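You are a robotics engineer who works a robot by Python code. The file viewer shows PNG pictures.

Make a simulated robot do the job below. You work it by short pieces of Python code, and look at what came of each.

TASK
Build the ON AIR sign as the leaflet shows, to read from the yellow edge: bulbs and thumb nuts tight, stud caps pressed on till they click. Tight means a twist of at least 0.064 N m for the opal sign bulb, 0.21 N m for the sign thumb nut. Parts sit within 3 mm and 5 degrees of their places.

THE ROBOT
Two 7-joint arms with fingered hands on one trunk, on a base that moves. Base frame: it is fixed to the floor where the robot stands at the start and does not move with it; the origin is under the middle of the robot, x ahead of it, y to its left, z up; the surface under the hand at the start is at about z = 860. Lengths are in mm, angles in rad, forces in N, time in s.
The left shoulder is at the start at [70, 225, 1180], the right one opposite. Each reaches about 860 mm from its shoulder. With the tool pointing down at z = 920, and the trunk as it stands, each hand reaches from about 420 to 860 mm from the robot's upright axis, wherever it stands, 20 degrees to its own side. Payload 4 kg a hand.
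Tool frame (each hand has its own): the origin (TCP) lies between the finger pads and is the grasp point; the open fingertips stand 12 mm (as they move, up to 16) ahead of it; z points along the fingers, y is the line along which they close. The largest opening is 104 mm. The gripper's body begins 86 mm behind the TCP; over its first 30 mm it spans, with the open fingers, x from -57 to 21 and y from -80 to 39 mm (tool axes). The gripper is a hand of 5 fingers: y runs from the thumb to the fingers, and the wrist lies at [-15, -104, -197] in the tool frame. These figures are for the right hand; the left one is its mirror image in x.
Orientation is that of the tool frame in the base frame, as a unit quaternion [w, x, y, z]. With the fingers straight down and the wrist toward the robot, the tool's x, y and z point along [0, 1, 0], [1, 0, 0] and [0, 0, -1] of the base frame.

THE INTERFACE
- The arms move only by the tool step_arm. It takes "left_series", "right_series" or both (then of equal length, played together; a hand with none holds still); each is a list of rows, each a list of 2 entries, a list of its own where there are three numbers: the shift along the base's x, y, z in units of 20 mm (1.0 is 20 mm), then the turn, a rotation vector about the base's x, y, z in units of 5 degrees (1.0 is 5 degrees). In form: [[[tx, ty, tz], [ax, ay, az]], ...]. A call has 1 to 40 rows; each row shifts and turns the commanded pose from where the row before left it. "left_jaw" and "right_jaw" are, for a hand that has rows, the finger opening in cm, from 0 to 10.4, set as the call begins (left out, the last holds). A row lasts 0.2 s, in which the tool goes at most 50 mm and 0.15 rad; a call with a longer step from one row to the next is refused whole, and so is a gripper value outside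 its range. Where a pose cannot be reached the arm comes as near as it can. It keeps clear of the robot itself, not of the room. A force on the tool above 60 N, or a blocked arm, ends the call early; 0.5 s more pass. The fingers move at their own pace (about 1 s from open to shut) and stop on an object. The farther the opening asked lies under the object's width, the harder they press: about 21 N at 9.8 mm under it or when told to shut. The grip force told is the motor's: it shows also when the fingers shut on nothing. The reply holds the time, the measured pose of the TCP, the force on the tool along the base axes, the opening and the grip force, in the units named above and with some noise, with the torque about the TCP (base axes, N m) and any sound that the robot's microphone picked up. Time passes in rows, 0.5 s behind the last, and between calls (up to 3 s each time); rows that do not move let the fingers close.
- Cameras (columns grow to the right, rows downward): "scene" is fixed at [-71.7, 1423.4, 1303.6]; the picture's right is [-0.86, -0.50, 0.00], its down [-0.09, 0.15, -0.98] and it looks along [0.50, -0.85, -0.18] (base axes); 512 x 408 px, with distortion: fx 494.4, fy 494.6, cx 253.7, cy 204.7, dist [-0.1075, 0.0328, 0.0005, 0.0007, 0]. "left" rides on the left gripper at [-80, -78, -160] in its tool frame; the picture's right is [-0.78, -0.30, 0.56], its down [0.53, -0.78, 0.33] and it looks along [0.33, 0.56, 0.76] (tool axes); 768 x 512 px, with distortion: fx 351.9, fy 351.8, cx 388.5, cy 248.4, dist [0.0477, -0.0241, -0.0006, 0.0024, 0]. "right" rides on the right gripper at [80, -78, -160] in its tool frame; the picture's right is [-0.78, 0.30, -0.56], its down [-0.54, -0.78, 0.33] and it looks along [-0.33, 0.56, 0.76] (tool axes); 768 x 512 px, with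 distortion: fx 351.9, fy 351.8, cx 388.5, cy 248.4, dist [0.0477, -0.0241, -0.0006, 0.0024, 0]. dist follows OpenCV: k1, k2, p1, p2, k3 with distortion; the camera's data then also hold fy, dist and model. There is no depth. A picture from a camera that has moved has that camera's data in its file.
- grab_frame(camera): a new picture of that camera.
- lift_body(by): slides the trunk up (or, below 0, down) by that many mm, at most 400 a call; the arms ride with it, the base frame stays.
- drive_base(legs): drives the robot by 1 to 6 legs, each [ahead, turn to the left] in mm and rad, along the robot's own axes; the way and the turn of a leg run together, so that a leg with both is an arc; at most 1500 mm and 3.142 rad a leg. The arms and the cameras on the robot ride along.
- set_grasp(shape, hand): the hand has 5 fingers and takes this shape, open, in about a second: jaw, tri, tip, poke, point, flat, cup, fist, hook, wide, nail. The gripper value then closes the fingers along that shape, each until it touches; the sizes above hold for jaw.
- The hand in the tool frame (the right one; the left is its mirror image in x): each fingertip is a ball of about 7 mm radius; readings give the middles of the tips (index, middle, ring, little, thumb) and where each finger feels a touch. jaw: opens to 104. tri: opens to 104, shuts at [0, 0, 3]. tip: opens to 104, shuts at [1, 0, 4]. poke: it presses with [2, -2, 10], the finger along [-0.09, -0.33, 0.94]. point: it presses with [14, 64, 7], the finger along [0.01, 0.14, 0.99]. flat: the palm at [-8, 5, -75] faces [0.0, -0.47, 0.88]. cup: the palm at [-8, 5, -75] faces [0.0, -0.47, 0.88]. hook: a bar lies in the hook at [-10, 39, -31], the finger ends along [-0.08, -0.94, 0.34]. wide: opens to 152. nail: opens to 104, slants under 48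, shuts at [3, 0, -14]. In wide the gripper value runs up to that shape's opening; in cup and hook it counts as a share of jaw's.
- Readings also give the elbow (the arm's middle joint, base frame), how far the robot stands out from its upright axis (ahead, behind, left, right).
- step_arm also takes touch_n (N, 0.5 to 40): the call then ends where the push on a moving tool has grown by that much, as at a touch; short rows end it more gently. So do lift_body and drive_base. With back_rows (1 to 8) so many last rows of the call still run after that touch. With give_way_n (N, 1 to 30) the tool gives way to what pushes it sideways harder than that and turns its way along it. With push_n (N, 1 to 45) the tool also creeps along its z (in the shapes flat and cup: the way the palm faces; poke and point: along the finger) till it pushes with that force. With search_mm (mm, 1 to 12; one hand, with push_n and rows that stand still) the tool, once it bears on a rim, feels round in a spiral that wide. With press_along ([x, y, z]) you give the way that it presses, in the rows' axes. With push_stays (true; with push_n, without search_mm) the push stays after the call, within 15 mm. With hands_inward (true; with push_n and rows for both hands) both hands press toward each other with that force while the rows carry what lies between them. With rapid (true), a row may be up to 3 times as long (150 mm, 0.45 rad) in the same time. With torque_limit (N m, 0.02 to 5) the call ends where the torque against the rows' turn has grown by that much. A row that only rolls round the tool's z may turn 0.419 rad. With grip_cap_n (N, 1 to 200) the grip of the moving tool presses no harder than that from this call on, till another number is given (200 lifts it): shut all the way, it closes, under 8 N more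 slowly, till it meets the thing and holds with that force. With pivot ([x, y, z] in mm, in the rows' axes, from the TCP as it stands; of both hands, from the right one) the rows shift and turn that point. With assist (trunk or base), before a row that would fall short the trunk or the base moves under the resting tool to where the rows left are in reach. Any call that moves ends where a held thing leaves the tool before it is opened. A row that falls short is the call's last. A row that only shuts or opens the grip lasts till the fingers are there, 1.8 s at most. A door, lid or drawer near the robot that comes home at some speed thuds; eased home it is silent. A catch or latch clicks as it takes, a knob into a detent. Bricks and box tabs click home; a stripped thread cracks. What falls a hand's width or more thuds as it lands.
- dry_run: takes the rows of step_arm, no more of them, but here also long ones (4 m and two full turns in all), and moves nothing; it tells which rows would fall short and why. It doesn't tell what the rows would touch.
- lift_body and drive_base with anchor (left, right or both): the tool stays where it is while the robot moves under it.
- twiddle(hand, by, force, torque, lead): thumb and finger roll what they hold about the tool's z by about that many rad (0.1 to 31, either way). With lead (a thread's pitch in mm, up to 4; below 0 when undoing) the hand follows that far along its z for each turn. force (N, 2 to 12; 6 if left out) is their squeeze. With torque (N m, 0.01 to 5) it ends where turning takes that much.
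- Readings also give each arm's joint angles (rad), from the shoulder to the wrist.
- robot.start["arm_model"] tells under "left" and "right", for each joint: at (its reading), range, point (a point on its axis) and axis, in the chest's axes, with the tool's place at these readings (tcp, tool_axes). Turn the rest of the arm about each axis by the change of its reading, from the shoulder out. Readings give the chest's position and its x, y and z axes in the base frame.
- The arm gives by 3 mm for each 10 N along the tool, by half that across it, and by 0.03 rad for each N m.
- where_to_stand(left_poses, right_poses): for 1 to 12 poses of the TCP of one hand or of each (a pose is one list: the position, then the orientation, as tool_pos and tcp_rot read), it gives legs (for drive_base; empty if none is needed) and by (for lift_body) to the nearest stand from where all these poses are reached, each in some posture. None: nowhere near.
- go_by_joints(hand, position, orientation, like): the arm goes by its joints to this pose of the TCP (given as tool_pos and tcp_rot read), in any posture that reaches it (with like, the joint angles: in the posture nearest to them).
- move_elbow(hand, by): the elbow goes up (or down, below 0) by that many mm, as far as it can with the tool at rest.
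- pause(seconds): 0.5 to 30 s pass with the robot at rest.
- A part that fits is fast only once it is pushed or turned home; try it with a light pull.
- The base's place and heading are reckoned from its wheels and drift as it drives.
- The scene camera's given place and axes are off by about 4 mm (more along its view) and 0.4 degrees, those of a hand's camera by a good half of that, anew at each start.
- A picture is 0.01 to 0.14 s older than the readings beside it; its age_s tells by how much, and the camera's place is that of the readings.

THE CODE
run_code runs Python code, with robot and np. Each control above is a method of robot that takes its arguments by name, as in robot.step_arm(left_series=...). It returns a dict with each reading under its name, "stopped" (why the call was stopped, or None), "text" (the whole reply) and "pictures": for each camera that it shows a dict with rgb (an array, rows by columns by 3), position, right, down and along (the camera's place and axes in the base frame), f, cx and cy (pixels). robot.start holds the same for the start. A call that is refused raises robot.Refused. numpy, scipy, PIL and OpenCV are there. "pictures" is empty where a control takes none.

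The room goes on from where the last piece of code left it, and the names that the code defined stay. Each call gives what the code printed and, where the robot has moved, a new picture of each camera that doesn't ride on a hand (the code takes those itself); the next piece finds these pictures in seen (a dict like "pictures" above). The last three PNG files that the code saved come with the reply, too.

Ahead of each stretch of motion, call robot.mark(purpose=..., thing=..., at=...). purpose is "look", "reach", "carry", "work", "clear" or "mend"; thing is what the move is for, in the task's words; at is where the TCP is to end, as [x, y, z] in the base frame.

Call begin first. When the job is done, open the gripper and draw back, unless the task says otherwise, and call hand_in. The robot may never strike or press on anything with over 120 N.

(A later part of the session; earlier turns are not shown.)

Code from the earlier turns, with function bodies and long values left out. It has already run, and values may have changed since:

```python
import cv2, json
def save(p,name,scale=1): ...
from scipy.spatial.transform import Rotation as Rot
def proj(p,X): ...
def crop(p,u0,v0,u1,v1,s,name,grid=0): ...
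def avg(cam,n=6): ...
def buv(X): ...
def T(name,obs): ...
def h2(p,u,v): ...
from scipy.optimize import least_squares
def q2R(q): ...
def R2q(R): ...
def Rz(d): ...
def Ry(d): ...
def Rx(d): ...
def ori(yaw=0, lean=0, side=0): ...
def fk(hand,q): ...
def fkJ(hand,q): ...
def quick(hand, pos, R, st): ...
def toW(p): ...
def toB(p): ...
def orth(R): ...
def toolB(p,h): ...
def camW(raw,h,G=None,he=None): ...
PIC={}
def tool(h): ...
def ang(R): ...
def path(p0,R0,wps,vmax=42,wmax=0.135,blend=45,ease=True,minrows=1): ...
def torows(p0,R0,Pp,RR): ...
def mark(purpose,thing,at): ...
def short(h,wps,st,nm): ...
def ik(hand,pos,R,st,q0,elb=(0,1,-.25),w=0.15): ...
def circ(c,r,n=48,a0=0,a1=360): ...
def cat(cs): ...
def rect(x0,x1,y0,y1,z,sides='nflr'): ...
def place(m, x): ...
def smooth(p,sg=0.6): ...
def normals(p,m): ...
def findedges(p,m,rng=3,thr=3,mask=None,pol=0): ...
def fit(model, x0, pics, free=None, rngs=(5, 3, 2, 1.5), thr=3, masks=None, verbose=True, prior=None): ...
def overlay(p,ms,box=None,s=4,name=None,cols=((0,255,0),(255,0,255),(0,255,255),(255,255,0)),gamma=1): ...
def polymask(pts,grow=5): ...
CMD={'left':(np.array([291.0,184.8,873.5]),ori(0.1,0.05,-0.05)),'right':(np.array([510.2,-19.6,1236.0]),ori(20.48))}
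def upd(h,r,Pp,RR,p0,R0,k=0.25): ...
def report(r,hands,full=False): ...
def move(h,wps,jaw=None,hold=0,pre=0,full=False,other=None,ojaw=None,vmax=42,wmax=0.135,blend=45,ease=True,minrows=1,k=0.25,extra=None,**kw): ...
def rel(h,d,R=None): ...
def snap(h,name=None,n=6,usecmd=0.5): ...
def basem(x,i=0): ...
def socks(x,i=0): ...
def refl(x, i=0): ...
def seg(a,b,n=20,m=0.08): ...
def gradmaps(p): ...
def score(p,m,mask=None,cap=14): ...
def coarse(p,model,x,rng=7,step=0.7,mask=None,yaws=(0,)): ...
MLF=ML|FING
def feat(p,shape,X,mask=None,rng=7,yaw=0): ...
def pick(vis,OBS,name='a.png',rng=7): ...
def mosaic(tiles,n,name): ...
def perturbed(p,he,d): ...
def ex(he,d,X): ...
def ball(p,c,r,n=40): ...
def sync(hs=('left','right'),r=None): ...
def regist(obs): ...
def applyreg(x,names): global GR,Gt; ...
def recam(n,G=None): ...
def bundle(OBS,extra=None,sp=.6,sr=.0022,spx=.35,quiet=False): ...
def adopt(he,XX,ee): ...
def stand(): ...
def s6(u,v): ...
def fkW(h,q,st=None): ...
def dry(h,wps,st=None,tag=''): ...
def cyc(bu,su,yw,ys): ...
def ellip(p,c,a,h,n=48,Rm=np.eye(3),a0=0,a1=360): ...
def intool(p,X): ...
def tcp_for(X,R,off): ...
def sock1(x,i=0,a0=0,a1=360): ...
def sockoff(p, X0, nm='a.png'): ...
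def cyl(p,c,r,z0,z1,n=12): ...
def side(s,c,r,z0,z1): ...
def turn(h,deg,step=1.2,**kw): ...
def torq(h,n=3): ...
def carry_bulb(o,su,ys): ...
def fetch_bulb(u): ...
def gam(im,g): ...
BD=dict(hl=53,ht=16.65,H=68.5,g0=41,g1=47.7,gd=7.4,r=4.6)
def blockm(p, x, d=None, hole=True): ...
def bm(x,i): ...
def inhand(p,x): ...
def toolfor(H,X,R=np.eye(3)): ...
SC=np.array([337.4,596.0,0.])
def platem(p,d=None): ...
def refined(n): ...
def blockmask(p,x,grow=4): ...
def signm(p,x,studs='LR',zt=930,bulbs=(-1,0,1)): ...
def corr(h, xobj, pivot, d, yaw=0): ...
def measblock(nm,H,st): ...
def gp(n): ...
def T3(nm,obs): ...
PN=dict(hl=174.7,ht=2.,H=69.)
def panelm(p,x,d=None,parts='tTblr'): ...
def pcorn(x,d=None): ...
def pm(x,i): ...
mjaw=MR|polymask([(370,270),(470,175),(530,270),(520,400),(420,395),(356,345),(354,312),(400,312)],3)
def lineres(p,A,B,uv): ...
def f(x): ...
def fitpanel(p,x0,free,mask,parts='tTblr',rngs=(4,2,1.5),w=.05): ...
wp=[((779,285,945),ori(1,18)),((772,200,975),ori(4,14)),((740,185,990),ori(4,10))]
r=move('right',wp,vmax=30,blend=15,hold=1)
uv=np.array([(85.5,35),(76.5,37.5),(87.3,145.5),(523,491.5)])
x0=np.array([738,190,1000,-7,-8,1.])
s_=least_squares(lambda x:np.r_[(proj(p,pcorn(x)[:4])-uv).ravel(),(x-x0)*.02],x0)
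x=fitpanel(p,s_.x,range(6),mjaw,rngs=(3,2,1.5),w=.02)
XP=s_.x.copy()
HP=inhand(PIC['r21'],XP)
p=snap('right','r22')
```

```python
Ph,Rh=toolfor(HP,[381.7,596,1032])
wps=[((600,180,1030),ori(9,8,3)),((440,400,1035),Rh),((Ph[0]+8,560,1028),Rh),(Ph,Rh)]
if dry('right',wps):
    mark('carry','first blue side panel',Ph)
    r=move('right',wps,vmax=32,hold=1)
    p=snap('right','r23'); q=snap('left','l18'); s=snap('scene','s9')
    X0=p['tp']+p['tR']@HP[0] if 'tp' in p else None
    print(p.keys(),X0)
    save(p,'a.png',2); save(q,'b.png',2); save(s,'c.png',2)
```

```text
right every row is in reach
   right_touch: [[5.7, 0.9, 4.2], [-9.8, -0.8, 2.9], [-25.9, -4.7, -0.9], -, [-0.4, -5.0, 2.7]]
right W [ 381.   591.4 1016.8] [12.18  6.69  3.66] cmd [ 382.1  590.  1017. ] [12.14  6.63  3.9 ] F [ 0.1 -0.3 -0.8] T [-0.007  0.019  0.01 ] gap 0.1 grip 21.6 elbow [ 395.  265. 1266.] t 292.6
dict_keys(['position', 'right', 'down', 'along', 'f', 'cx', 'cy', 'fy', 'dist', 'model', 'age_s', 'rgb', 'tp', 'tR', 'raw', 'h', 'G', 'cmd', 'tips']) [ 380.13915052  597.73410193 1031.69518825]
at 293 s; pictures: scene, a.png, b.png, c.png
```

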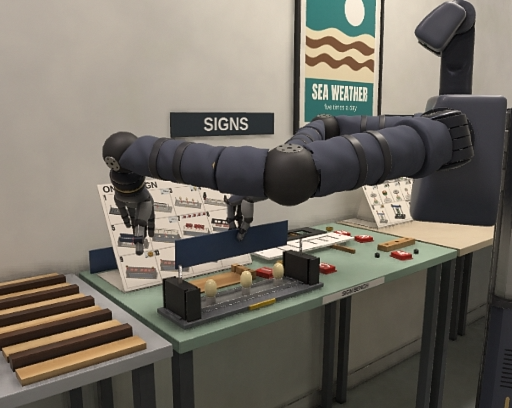

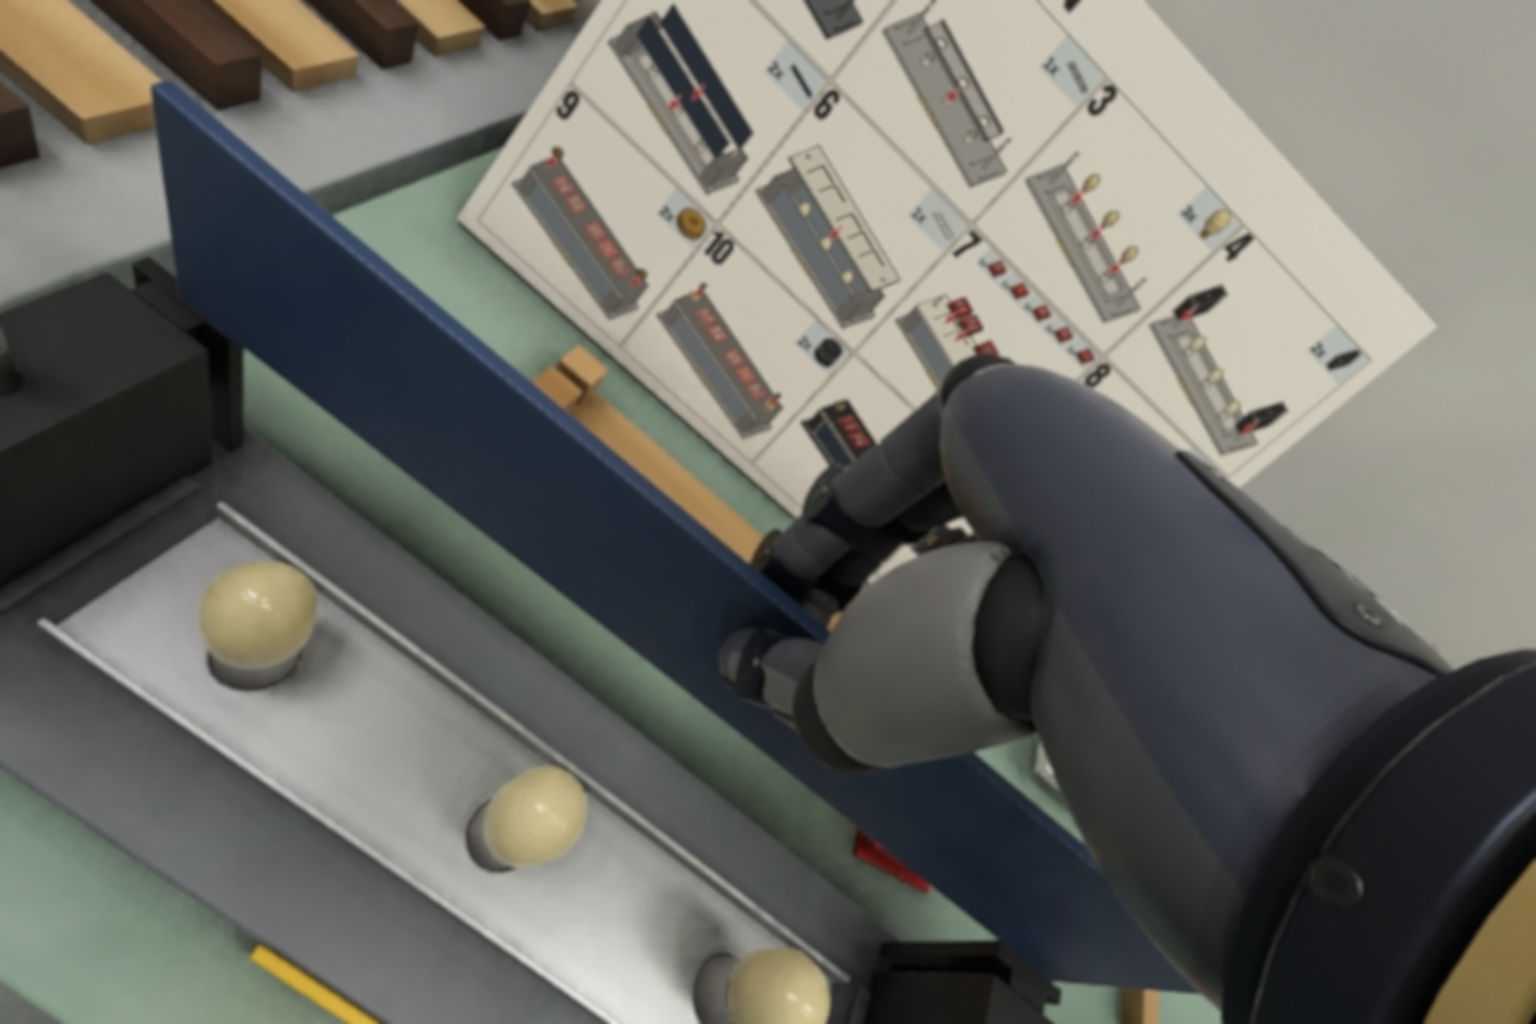

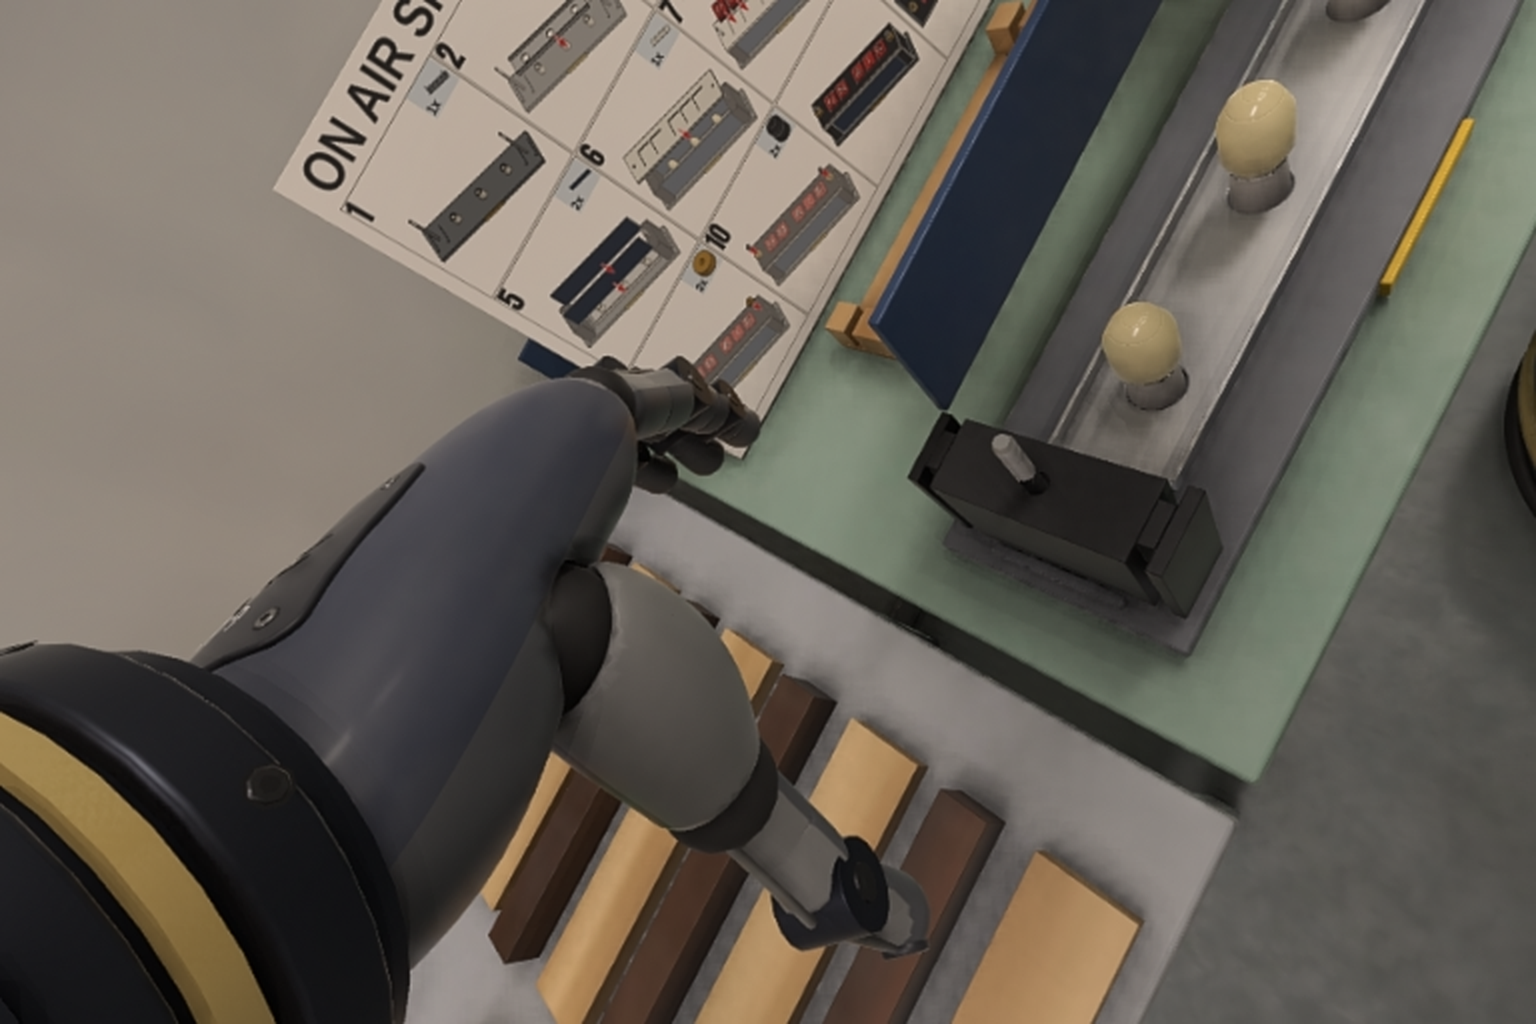

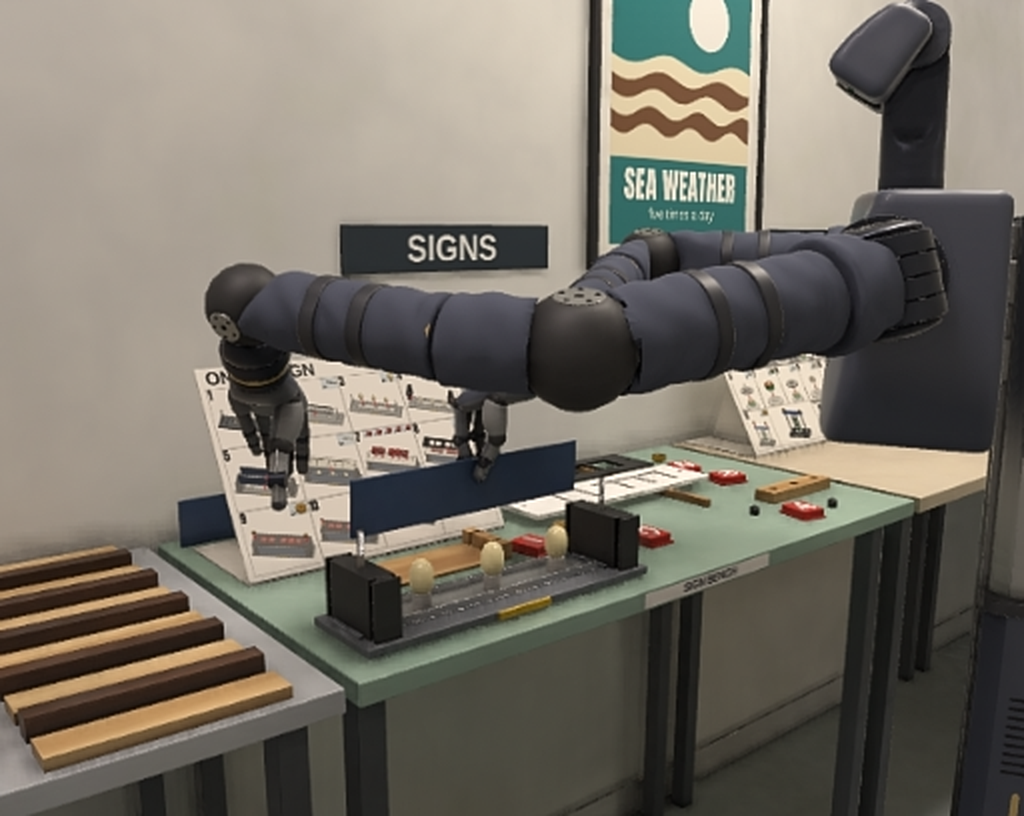

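```python
BL=np.array([337.5,780.9,944.,0]);BR=np.array([337.4,411.1,944.,0])
def pert(p,z):
    q=dict(p); R=Rot.from_rotvec(np.radians(z[3:6])).as_matrix()
    q['position']=p['position']+z[:3]
    for k in('right','down','along'): q[k]=R@p[k]
    return q
def regcam(p,model,mask=None,rngs=(4,2,1.5),st=1.5,sr=.3,thr=1.5,z0=None,verbose=True):
    z=np.zeros(6) if z0 is None else np.array(z0,float); m=model
    for rng in rngs:
        e,ok=findedges(pert(p,z),m,rng,thr,mask)
        def res(z):
            uv,n=normals(pert(p,z),m); r=np.nan_to_num(((uv-e)*n).sum(1)[ok],nan=5.); fs=max(.35,rng/5)
            r=np.sign(r)*fs*np.sqrt(np.log1p((r/fs)**2))
            return np.r_[r,z[:3]/st*1.0,z[3:]/sr*1.0]
        s=least_squares(res,z); z=s.x
    if verbose: print('regcam',np.round(z,2),'n',int(ok.sum()),'of',len(ok),'med',np.round(np.median(np.abs(s.fun[:-6])),2))
    return pert(p,z)
def groovem(x):
    d=BD;cs=[]
    for s in(-1,1):
        for g in(d['g0'],d['g1']): cs.append(seg((s*g,-d['ht'],0),(s*g,d['ht'],0),12,.1))
    return place(cat(cs),x)
p=PIC['r23'];q=PIC['l18'];s=PIC['s9']
X0=np.r_[p['tp']+p['tR']@HP[0],0,0,0]
overlay(p,[cat([blockm(p,BL),blockm(p,BR),groovem(BL),groovem(BR),signm(p,np.r_[SC,0],studs='')]),panelm(p,X0)],[0,20,620,512],2.5,'a.png',gamma=.6)
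overlay(q,[cat([blockm(q,BL),groovem(BL),signm(q,np.r_[SC,0],studs='')]),panelm(q,X0)],[400,0,768,340],3.5,'b.png',gamma=.6)
overlay(s,[cat([blockm(s,BL),blockm(s,BR),signm(s,np.r_[SC,0],studs='')]),panelm(s,X0)],[150,210,330,335],8,'c.png',gamma=.6)
```

```text
at 293 s; pictures: a.png, b.png, c.png
```

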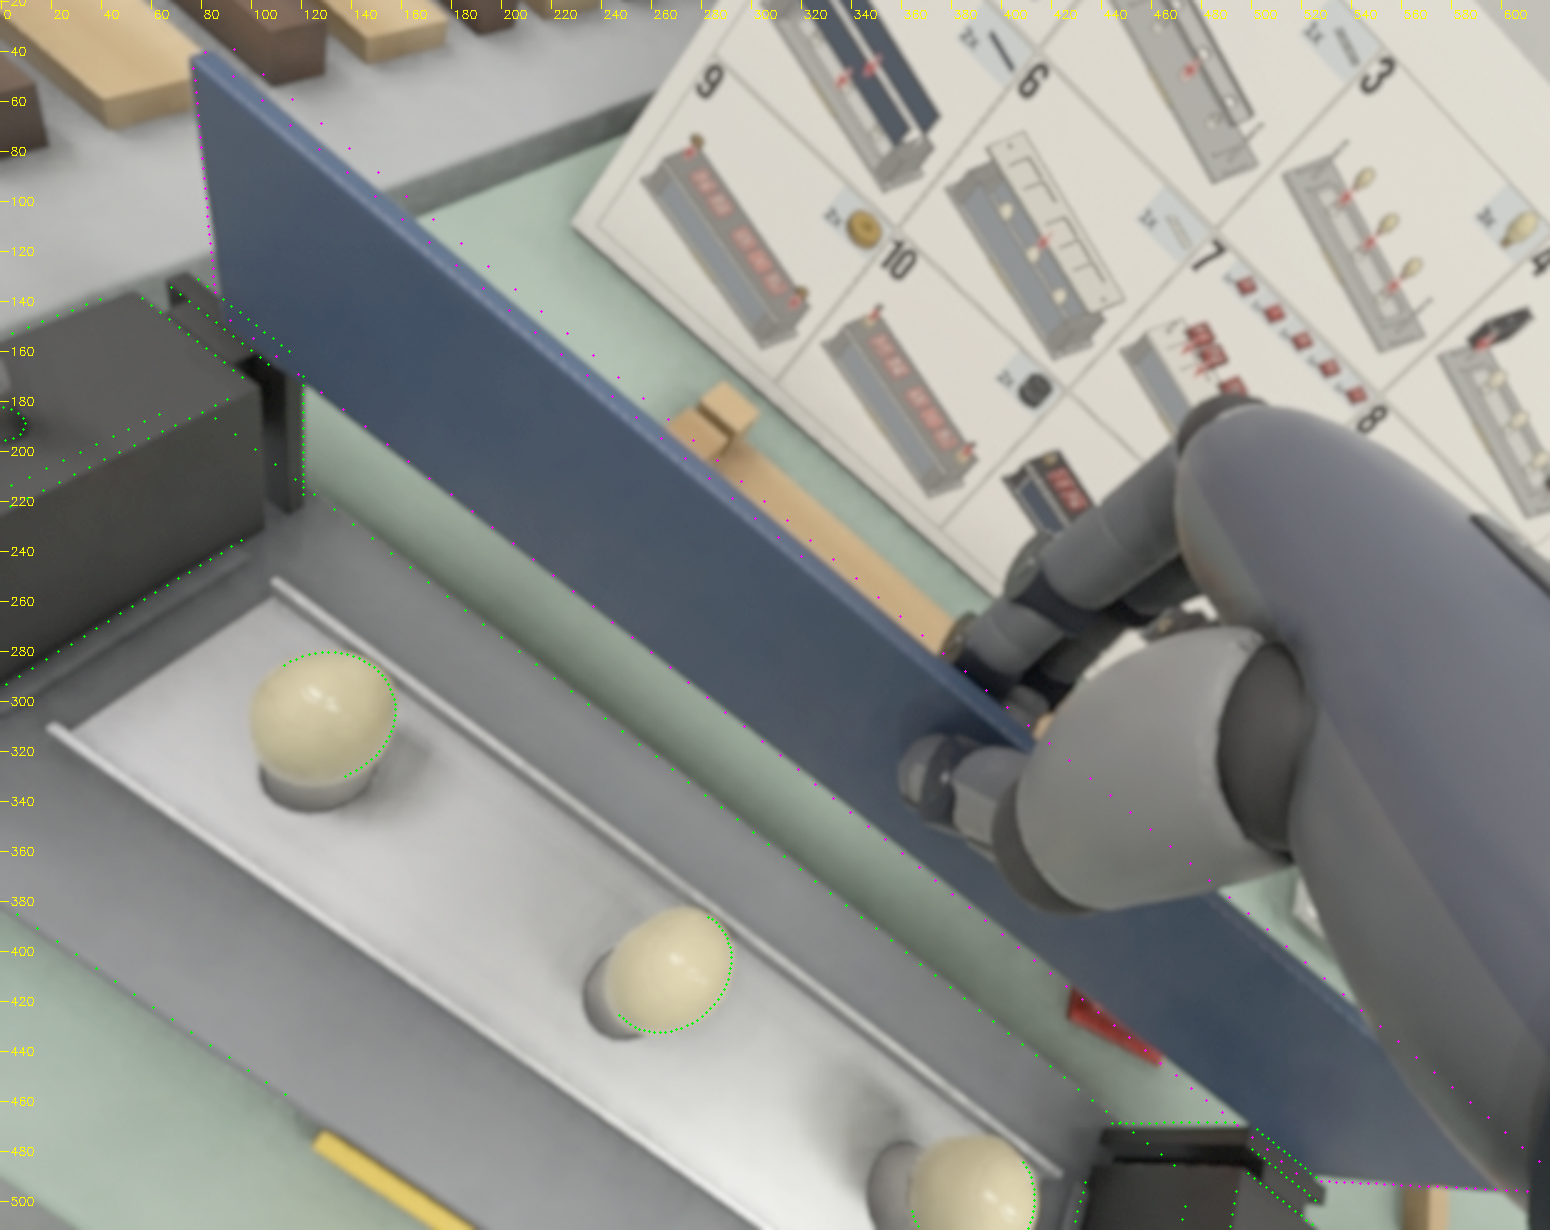

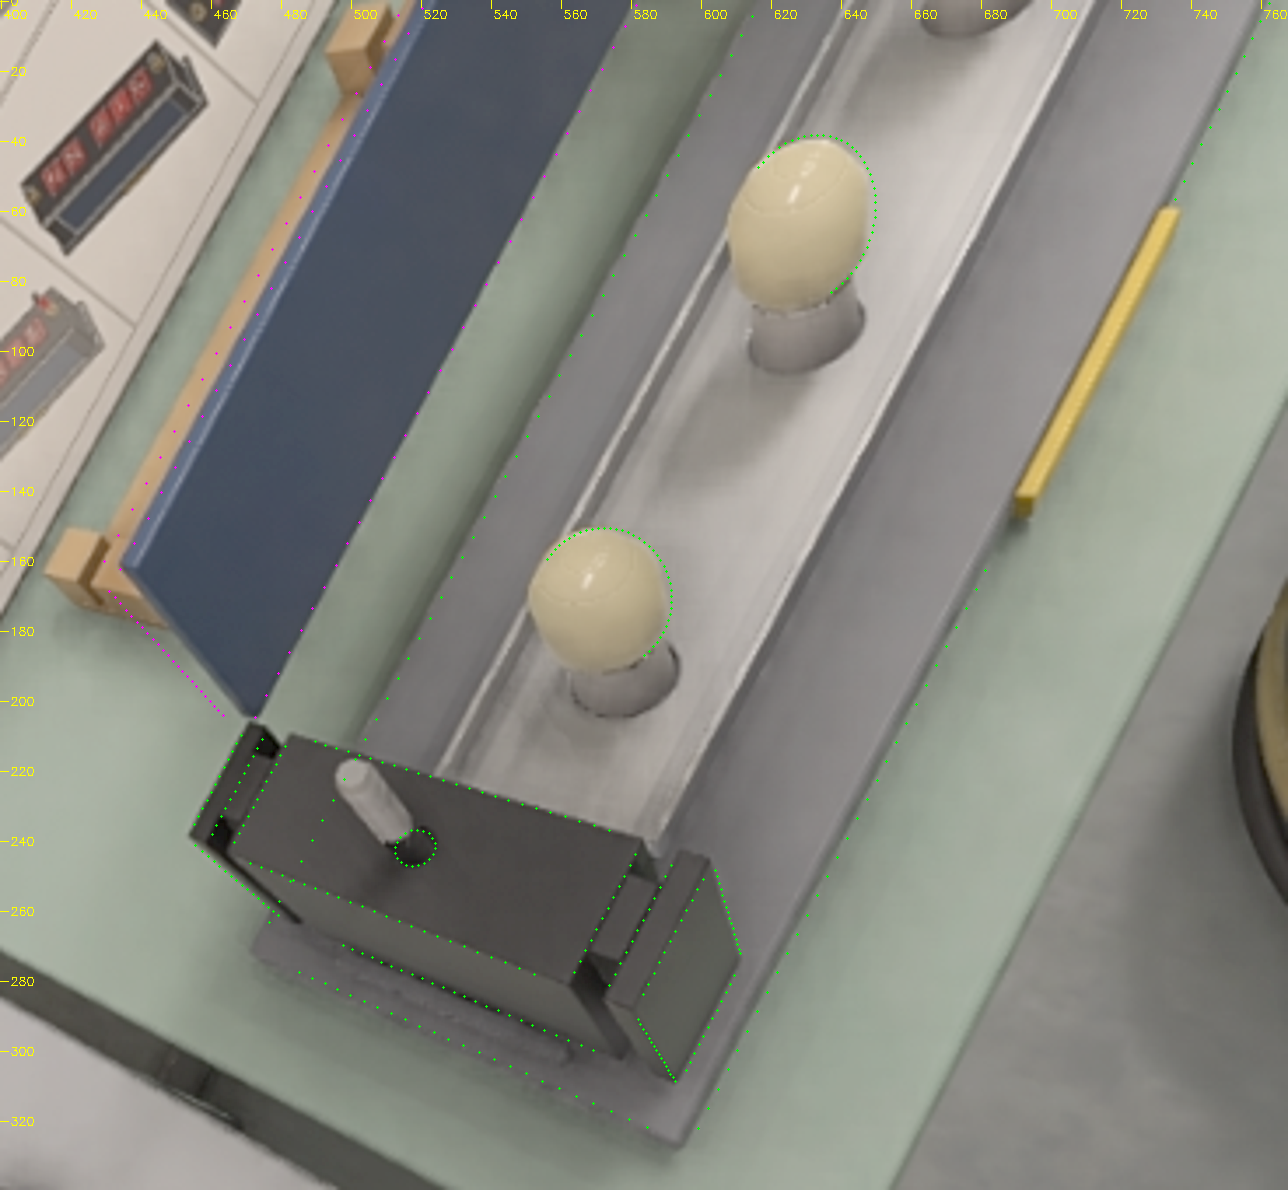

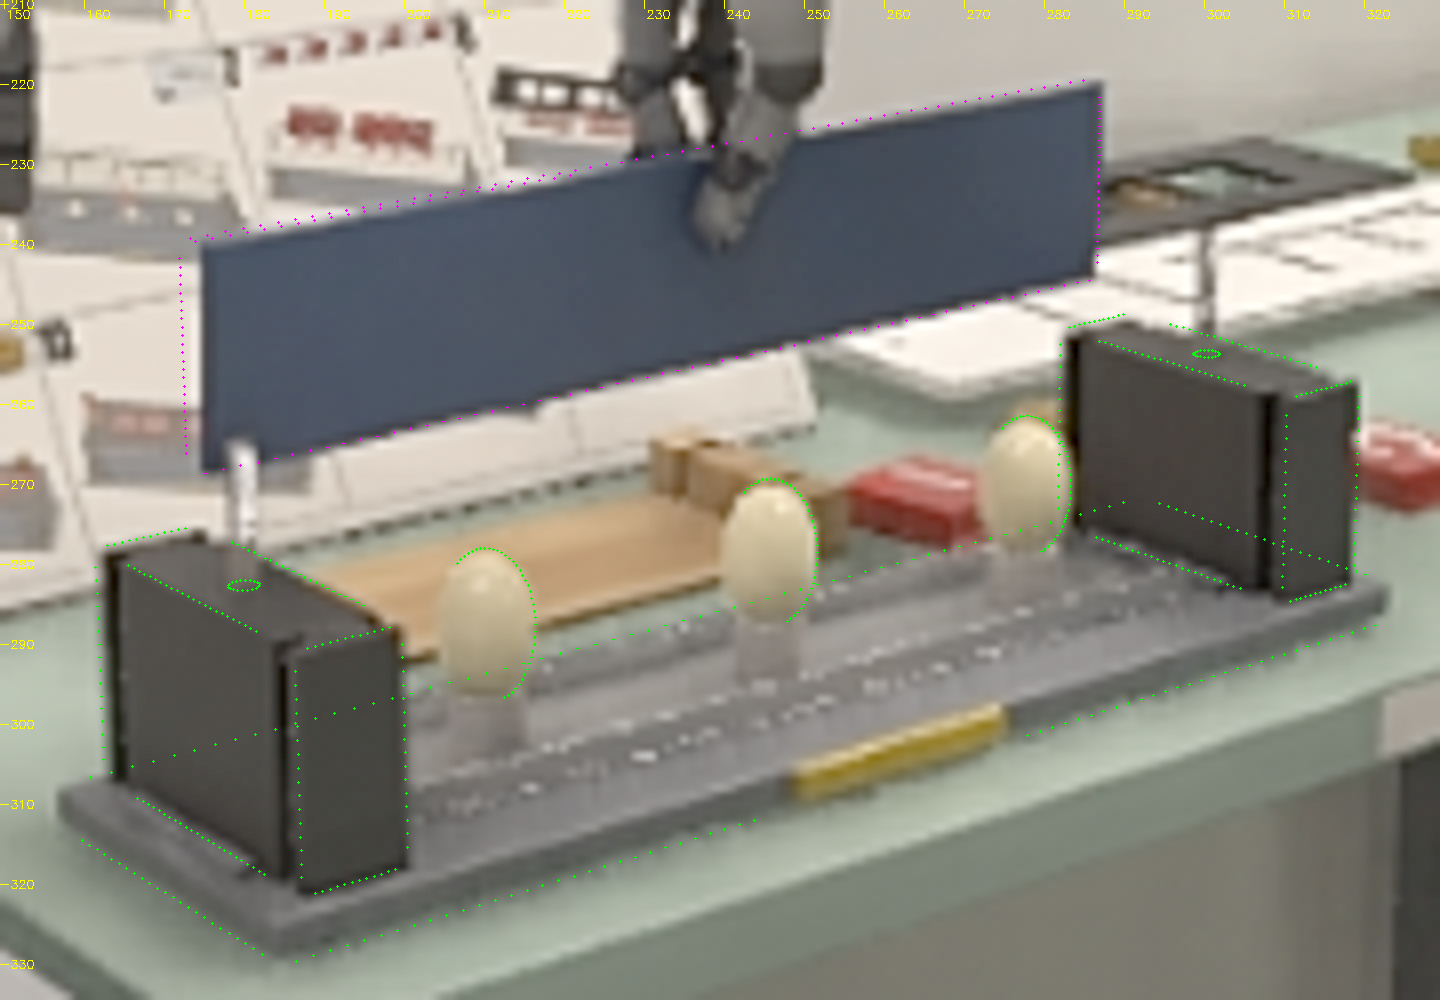

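```python
def pmask(p,x,grow=3):
    d=PN;P_=np.array([[a*d['ht'],b*d['hl'],c*d['H']] for a in(-1,1) for b in np.linspace(-1,1,9) for c in(0,-1)]); uv=proj(p,place((P_,P_),x)[0]); uv=uv[np.isfinite(uv).all(1)]
    m=np.zeros(p['rgb'].shape[:2],np.uint8); cv2.fillPoly(m,[cv2.convexHull(uv.astype(np.float32))[:,0].astype(np.int32)],1); return cv2.dilate(m,np.ones((2*grow+1,)*2,np.uint8))>0
def visible(p,m,boxes):
    # drop the model points hidden by boxes (centre, half sizes)
    P_,T_=m; keep=np.ones(len(P_),bool); o=p['position']
    for c,hs in boxes:
        lo=np.array(c)-hs;hi=np.array(c)+hs; d=P_-o
        with np.errstate(divide='ignore',invalid='ignore'):
            t1=(lo-o)/d;t2=(hi-o)/d
        tn=np.minimum(t1,t2).max(1);tf=np.maximum(t1,t2).min(1); L_=np.linalg.norm(d,axis=1)
        keep&=~((tn<tf)&(tn<1-1.5/L_)&(tf>0))
    return P_[keep],T_[keep]
BOX=[((337.5,780.9,909.5),np.array([53.2,16.3,34.2])),((337.4,411.1,909.5),np.array([53.2,16.3,34.2]))]
def signfull(p,boxes=(),bulbs=(-1,0,1)):
    return visible(p,cat([blockm(p,BL),blockm(p,BR),groovem(BL),groovem(BR),signm(p,np.r_[SC,0],studs='',bulbs=bulbs)]),BOX+list(boxes))
ms=np.zeros((408,512),bool)
p2=regcam(p,signfull(p),mjaw|pmask(p,X0,6),rngs=(2.5,1.5,1.2))
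q2=regcam(q,signfull(q),MLF|pmask(q,X0,8) if 0 else pmask(q,X0,8),rngs=(2.5,1.5,1.2))
s2=regcam(s,signfull(s),pmask(s,X0,2),rngs=(1.5,1.2),st=3)
```

```text
regcam [ 0.24  0.24 -0.84  0.03  0.08 -0.  ] n 252 of 679 med 0.22
regcam [ 1.41  1.78  0.07 -0.23  0.23 -0.37] n 373 of 700 med 0.29
regcam [-2.64  1.74  2.4  -0.01  0.04  0.05] n 615 of 694 med 0.23
at 293 s; pictures: none, as the robot has not moved
```

```python
def jointpanel(pics,masks,x0,freed=False,rngs=(6,3,2,1.2),w=.05,parts='tTblr'):
    x0=np.r_[x0[:6],PN['hl'],PN['ht'],PN['H']]
    def model(x,i): return panelm(pics[i],x[:6],dict(hl=x[6],ht=x[7],H=x[8]),parts)
    x=fit(model,x0,pics,free=range(9 if freed else 6),masks=masks,rngs=rngs,thr=1.5,prior=lambda x:(x-x0)*np.r_[[w]*6,.3,1,.5])
    return x
ms=np.zeros((408,512),bool); ms[215:243,226:252]=True
X1=X0+[-2,-2,0,.7,0,0]
X=jointpanel([p2,q2,s2],[mjaw,None,ms],X1,True)
d=dict(hl=X[6],ht=X[7],H=X[8])
print(np.round(pcorn(X[:6],d),1))
overlay(p2,[signfull(p2),panelm(p2,X[:6],d)],[0,20,620,512],2.5,'a.png',gamma=.6)
overlay(q2,[signfull(q2),panelm(q2,X[:6],d)],[420,100,620,300],6,'b.png',gamma=.6)
overlay(s2,[signfull(s2),panelm(s2,X[:6],d)],[150,210,330,335],8,'c.png',gamma=.6)
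```

```text
fit [ 378.08  595.71 1031.38    0.51   -1.82   -0.01  173.06    2.23   67.38] n [139, 100, 178] med 0.14 sd [0.15 0.26 0.19 0.04 0.14 0.06 0.23 0.05 0.26]
[[ 378.8  768.8 1031.4]
 [ 374.3  768.8 1031.3]
 [ 376.4  768.8  963.9]
 [ 379.5  422.6  964. ]
 [ 377.4  422.6 1031.3]
 [ 381.9  422.7 1031.5]]
at 293 s; pictures: a.png, b.png, c.png
```

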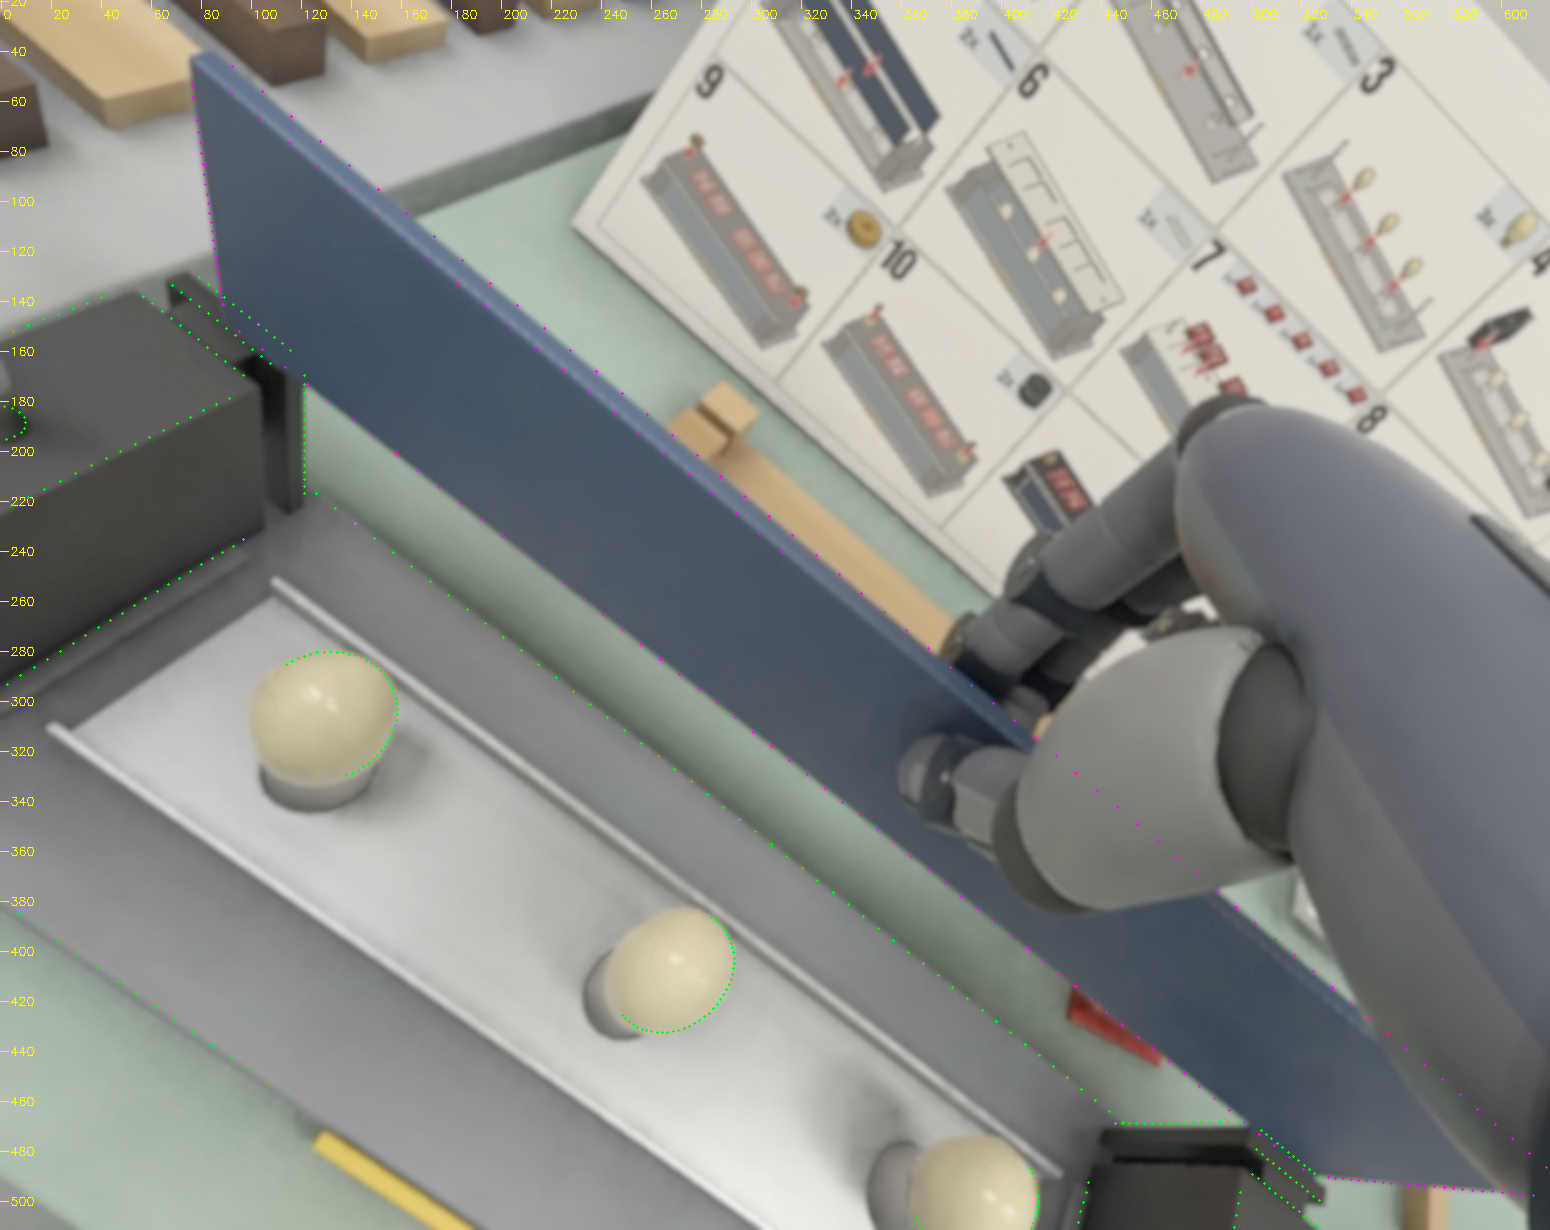

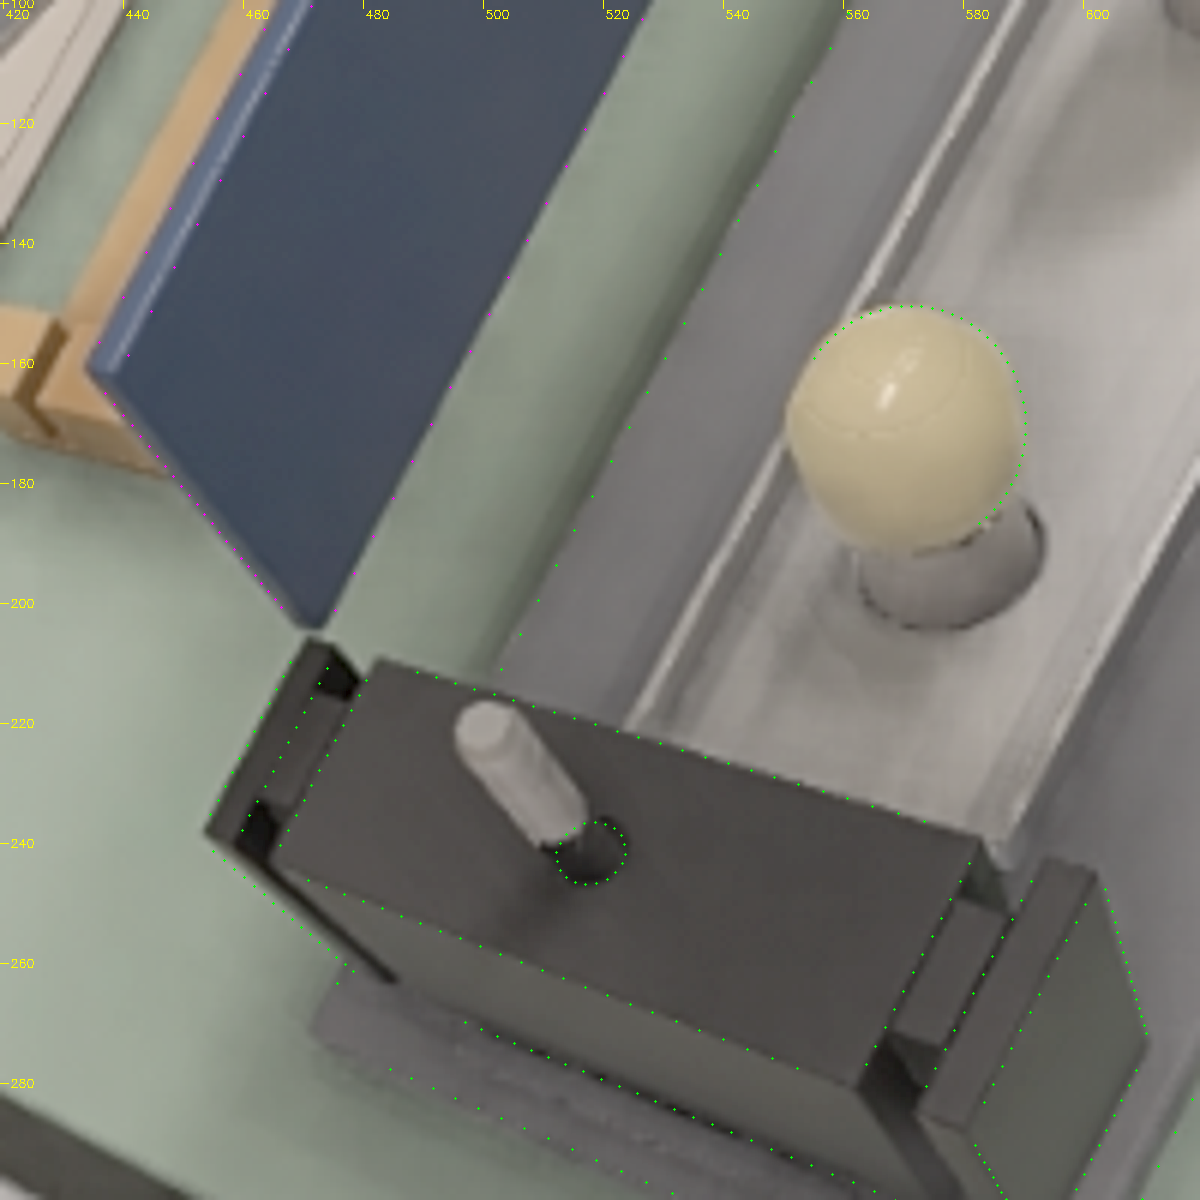

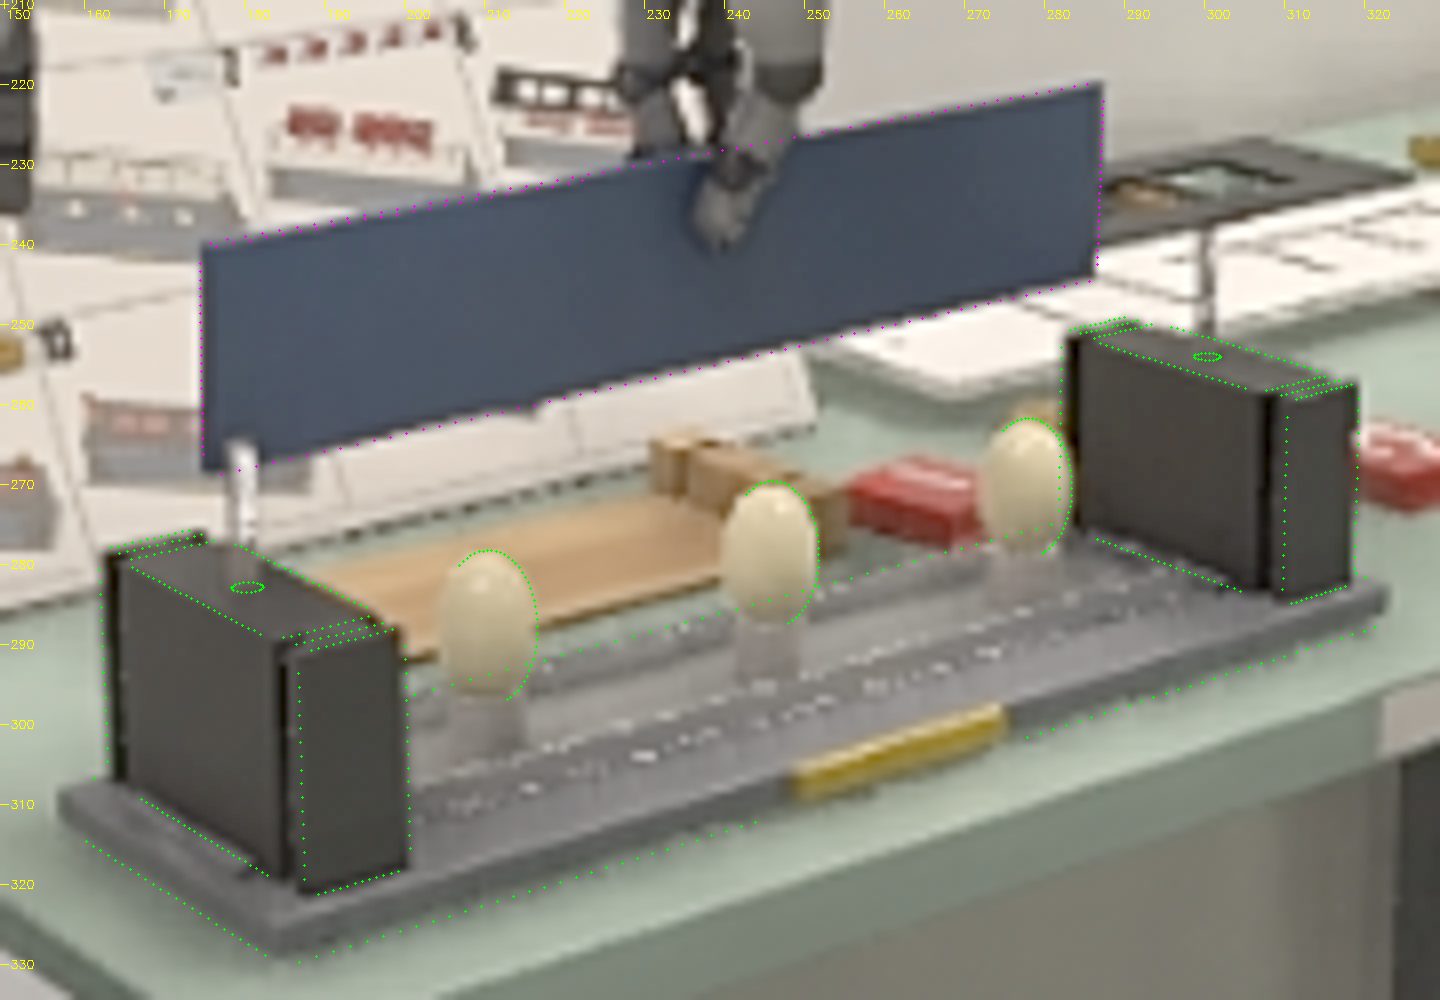

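```python
PN.update(hl=173.3,H=67.6)
Rx_=Rz(X[3])@Ry(X[4])@Rx(X[5]); piv=X[:3]+Rx_@[0,0,-67.4]
tgt=corr('right',X,piv,np.array([381.7,596,948])-piv)
print(piv,tgt[0],ang(tgt[1]))
mark('carry','first blue side panel',tgt[0])
r=move('right',[tgt],vmax=8,hold=1)
def meas_panel(x0,names,freed=False,rngs=(3,2,1.2),boxes=()):
    p=snap('right',names[0]); q=snap('left',names[1]); s=snap('scene',names[2]); x0=np.array(x0,float)
    p2=regcam(p,signfull(p,boxes),mjaw|pmask(p,x0,6),rngs=(3,1.5,1.2))
    q2=regcam(q,signfull(q,boxes),pmask(q,x0,6),rngs=(3,1.5,1.2))
    s2=regcam(s,signfull(s,boxes),pmask(s,x0,2),rngs=(1.5,1.2),st=3)
    uv=proj(s,CMD['right'][0])[0].astype(int); ms=np.zeros((408,512),bool); ms[uv[1]-20:uv[1]+8,uv[0]-13:uv[0]+14]=True
    X=jointpanel([p2,q2,s2],[mjaw,None,ms],x0,freed,rngs=rngs)
    R=Rz(X[3])@Ry(X[4])@Rx(X[5]); print('bottom ends',np.round([X[:3]+R@[0,k*X[6],-X[8]] for k in(1,-1)],1))
    return X,p2,q2,s2
X,p2,q2,s2=meas_panel([381.7,596,1015.5,0,0,0],('r24','l19','s10'))
overlay(p2,[panelm(p2,X[:6])],[40,100,160,220],8,'a.png',gamma=.5)
overlay(q2,[panelm(q2,X[:6])],[430,160,530,260],10,'b.png',gamma=.5)
overlay(p2,[panelm(p2,X[:6])],[440,420,600,512],8,'c.png',gamma=.5)
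```

```text
[380.21887031 595.72335844 964.00968814] [ 385.19865983  590.2083927  1000.92069928] [11.5   4.84  4.28]
   right_touch: [[5.8, 1.7, 4.3], [-8.6, -1.6, 1.6], [-26.0, -3.9, 0.1], -, [-0.4, -4.9, 2.8]]
right W [385.8 590.5 999.7] [11.66  4.97  4.04] cmd [ 385.3  590.1 1000.6] [11.54  4.87  4.22] F [ 0.2  0.4 -1.3] T [-0.011  0.028 -0.05 ] gap 0.1 grip 20.9 elbow [ 402.  258. 1225.] t 293.9
regcam [-0.56  0.    0.02 -0.01  0.09 -0.13] n 197 of 679 med 0.17
regcam [ 0.93  1.3   0.67 -0.18  0.09 -0.29] n 368 of 700 med 0.3
regcam [-2.44  1.86  2.53 -0.    0.05  0.04] n 591 of 694 med 0.22
fit [ 381.89  593.79 1015.24    0.84   -1.62    0.17  173.3     2.25   67.6 ] n [140, 108, 175] med 0.18 sd [0.09 0.1  0.12 0.02 0.07 0.06]
bottom ends [[381.2 767.3 948.2]
 [386.4 420.7 947.2]]
at 294 s; pictures: scene, a.png, b.png, c.png
```

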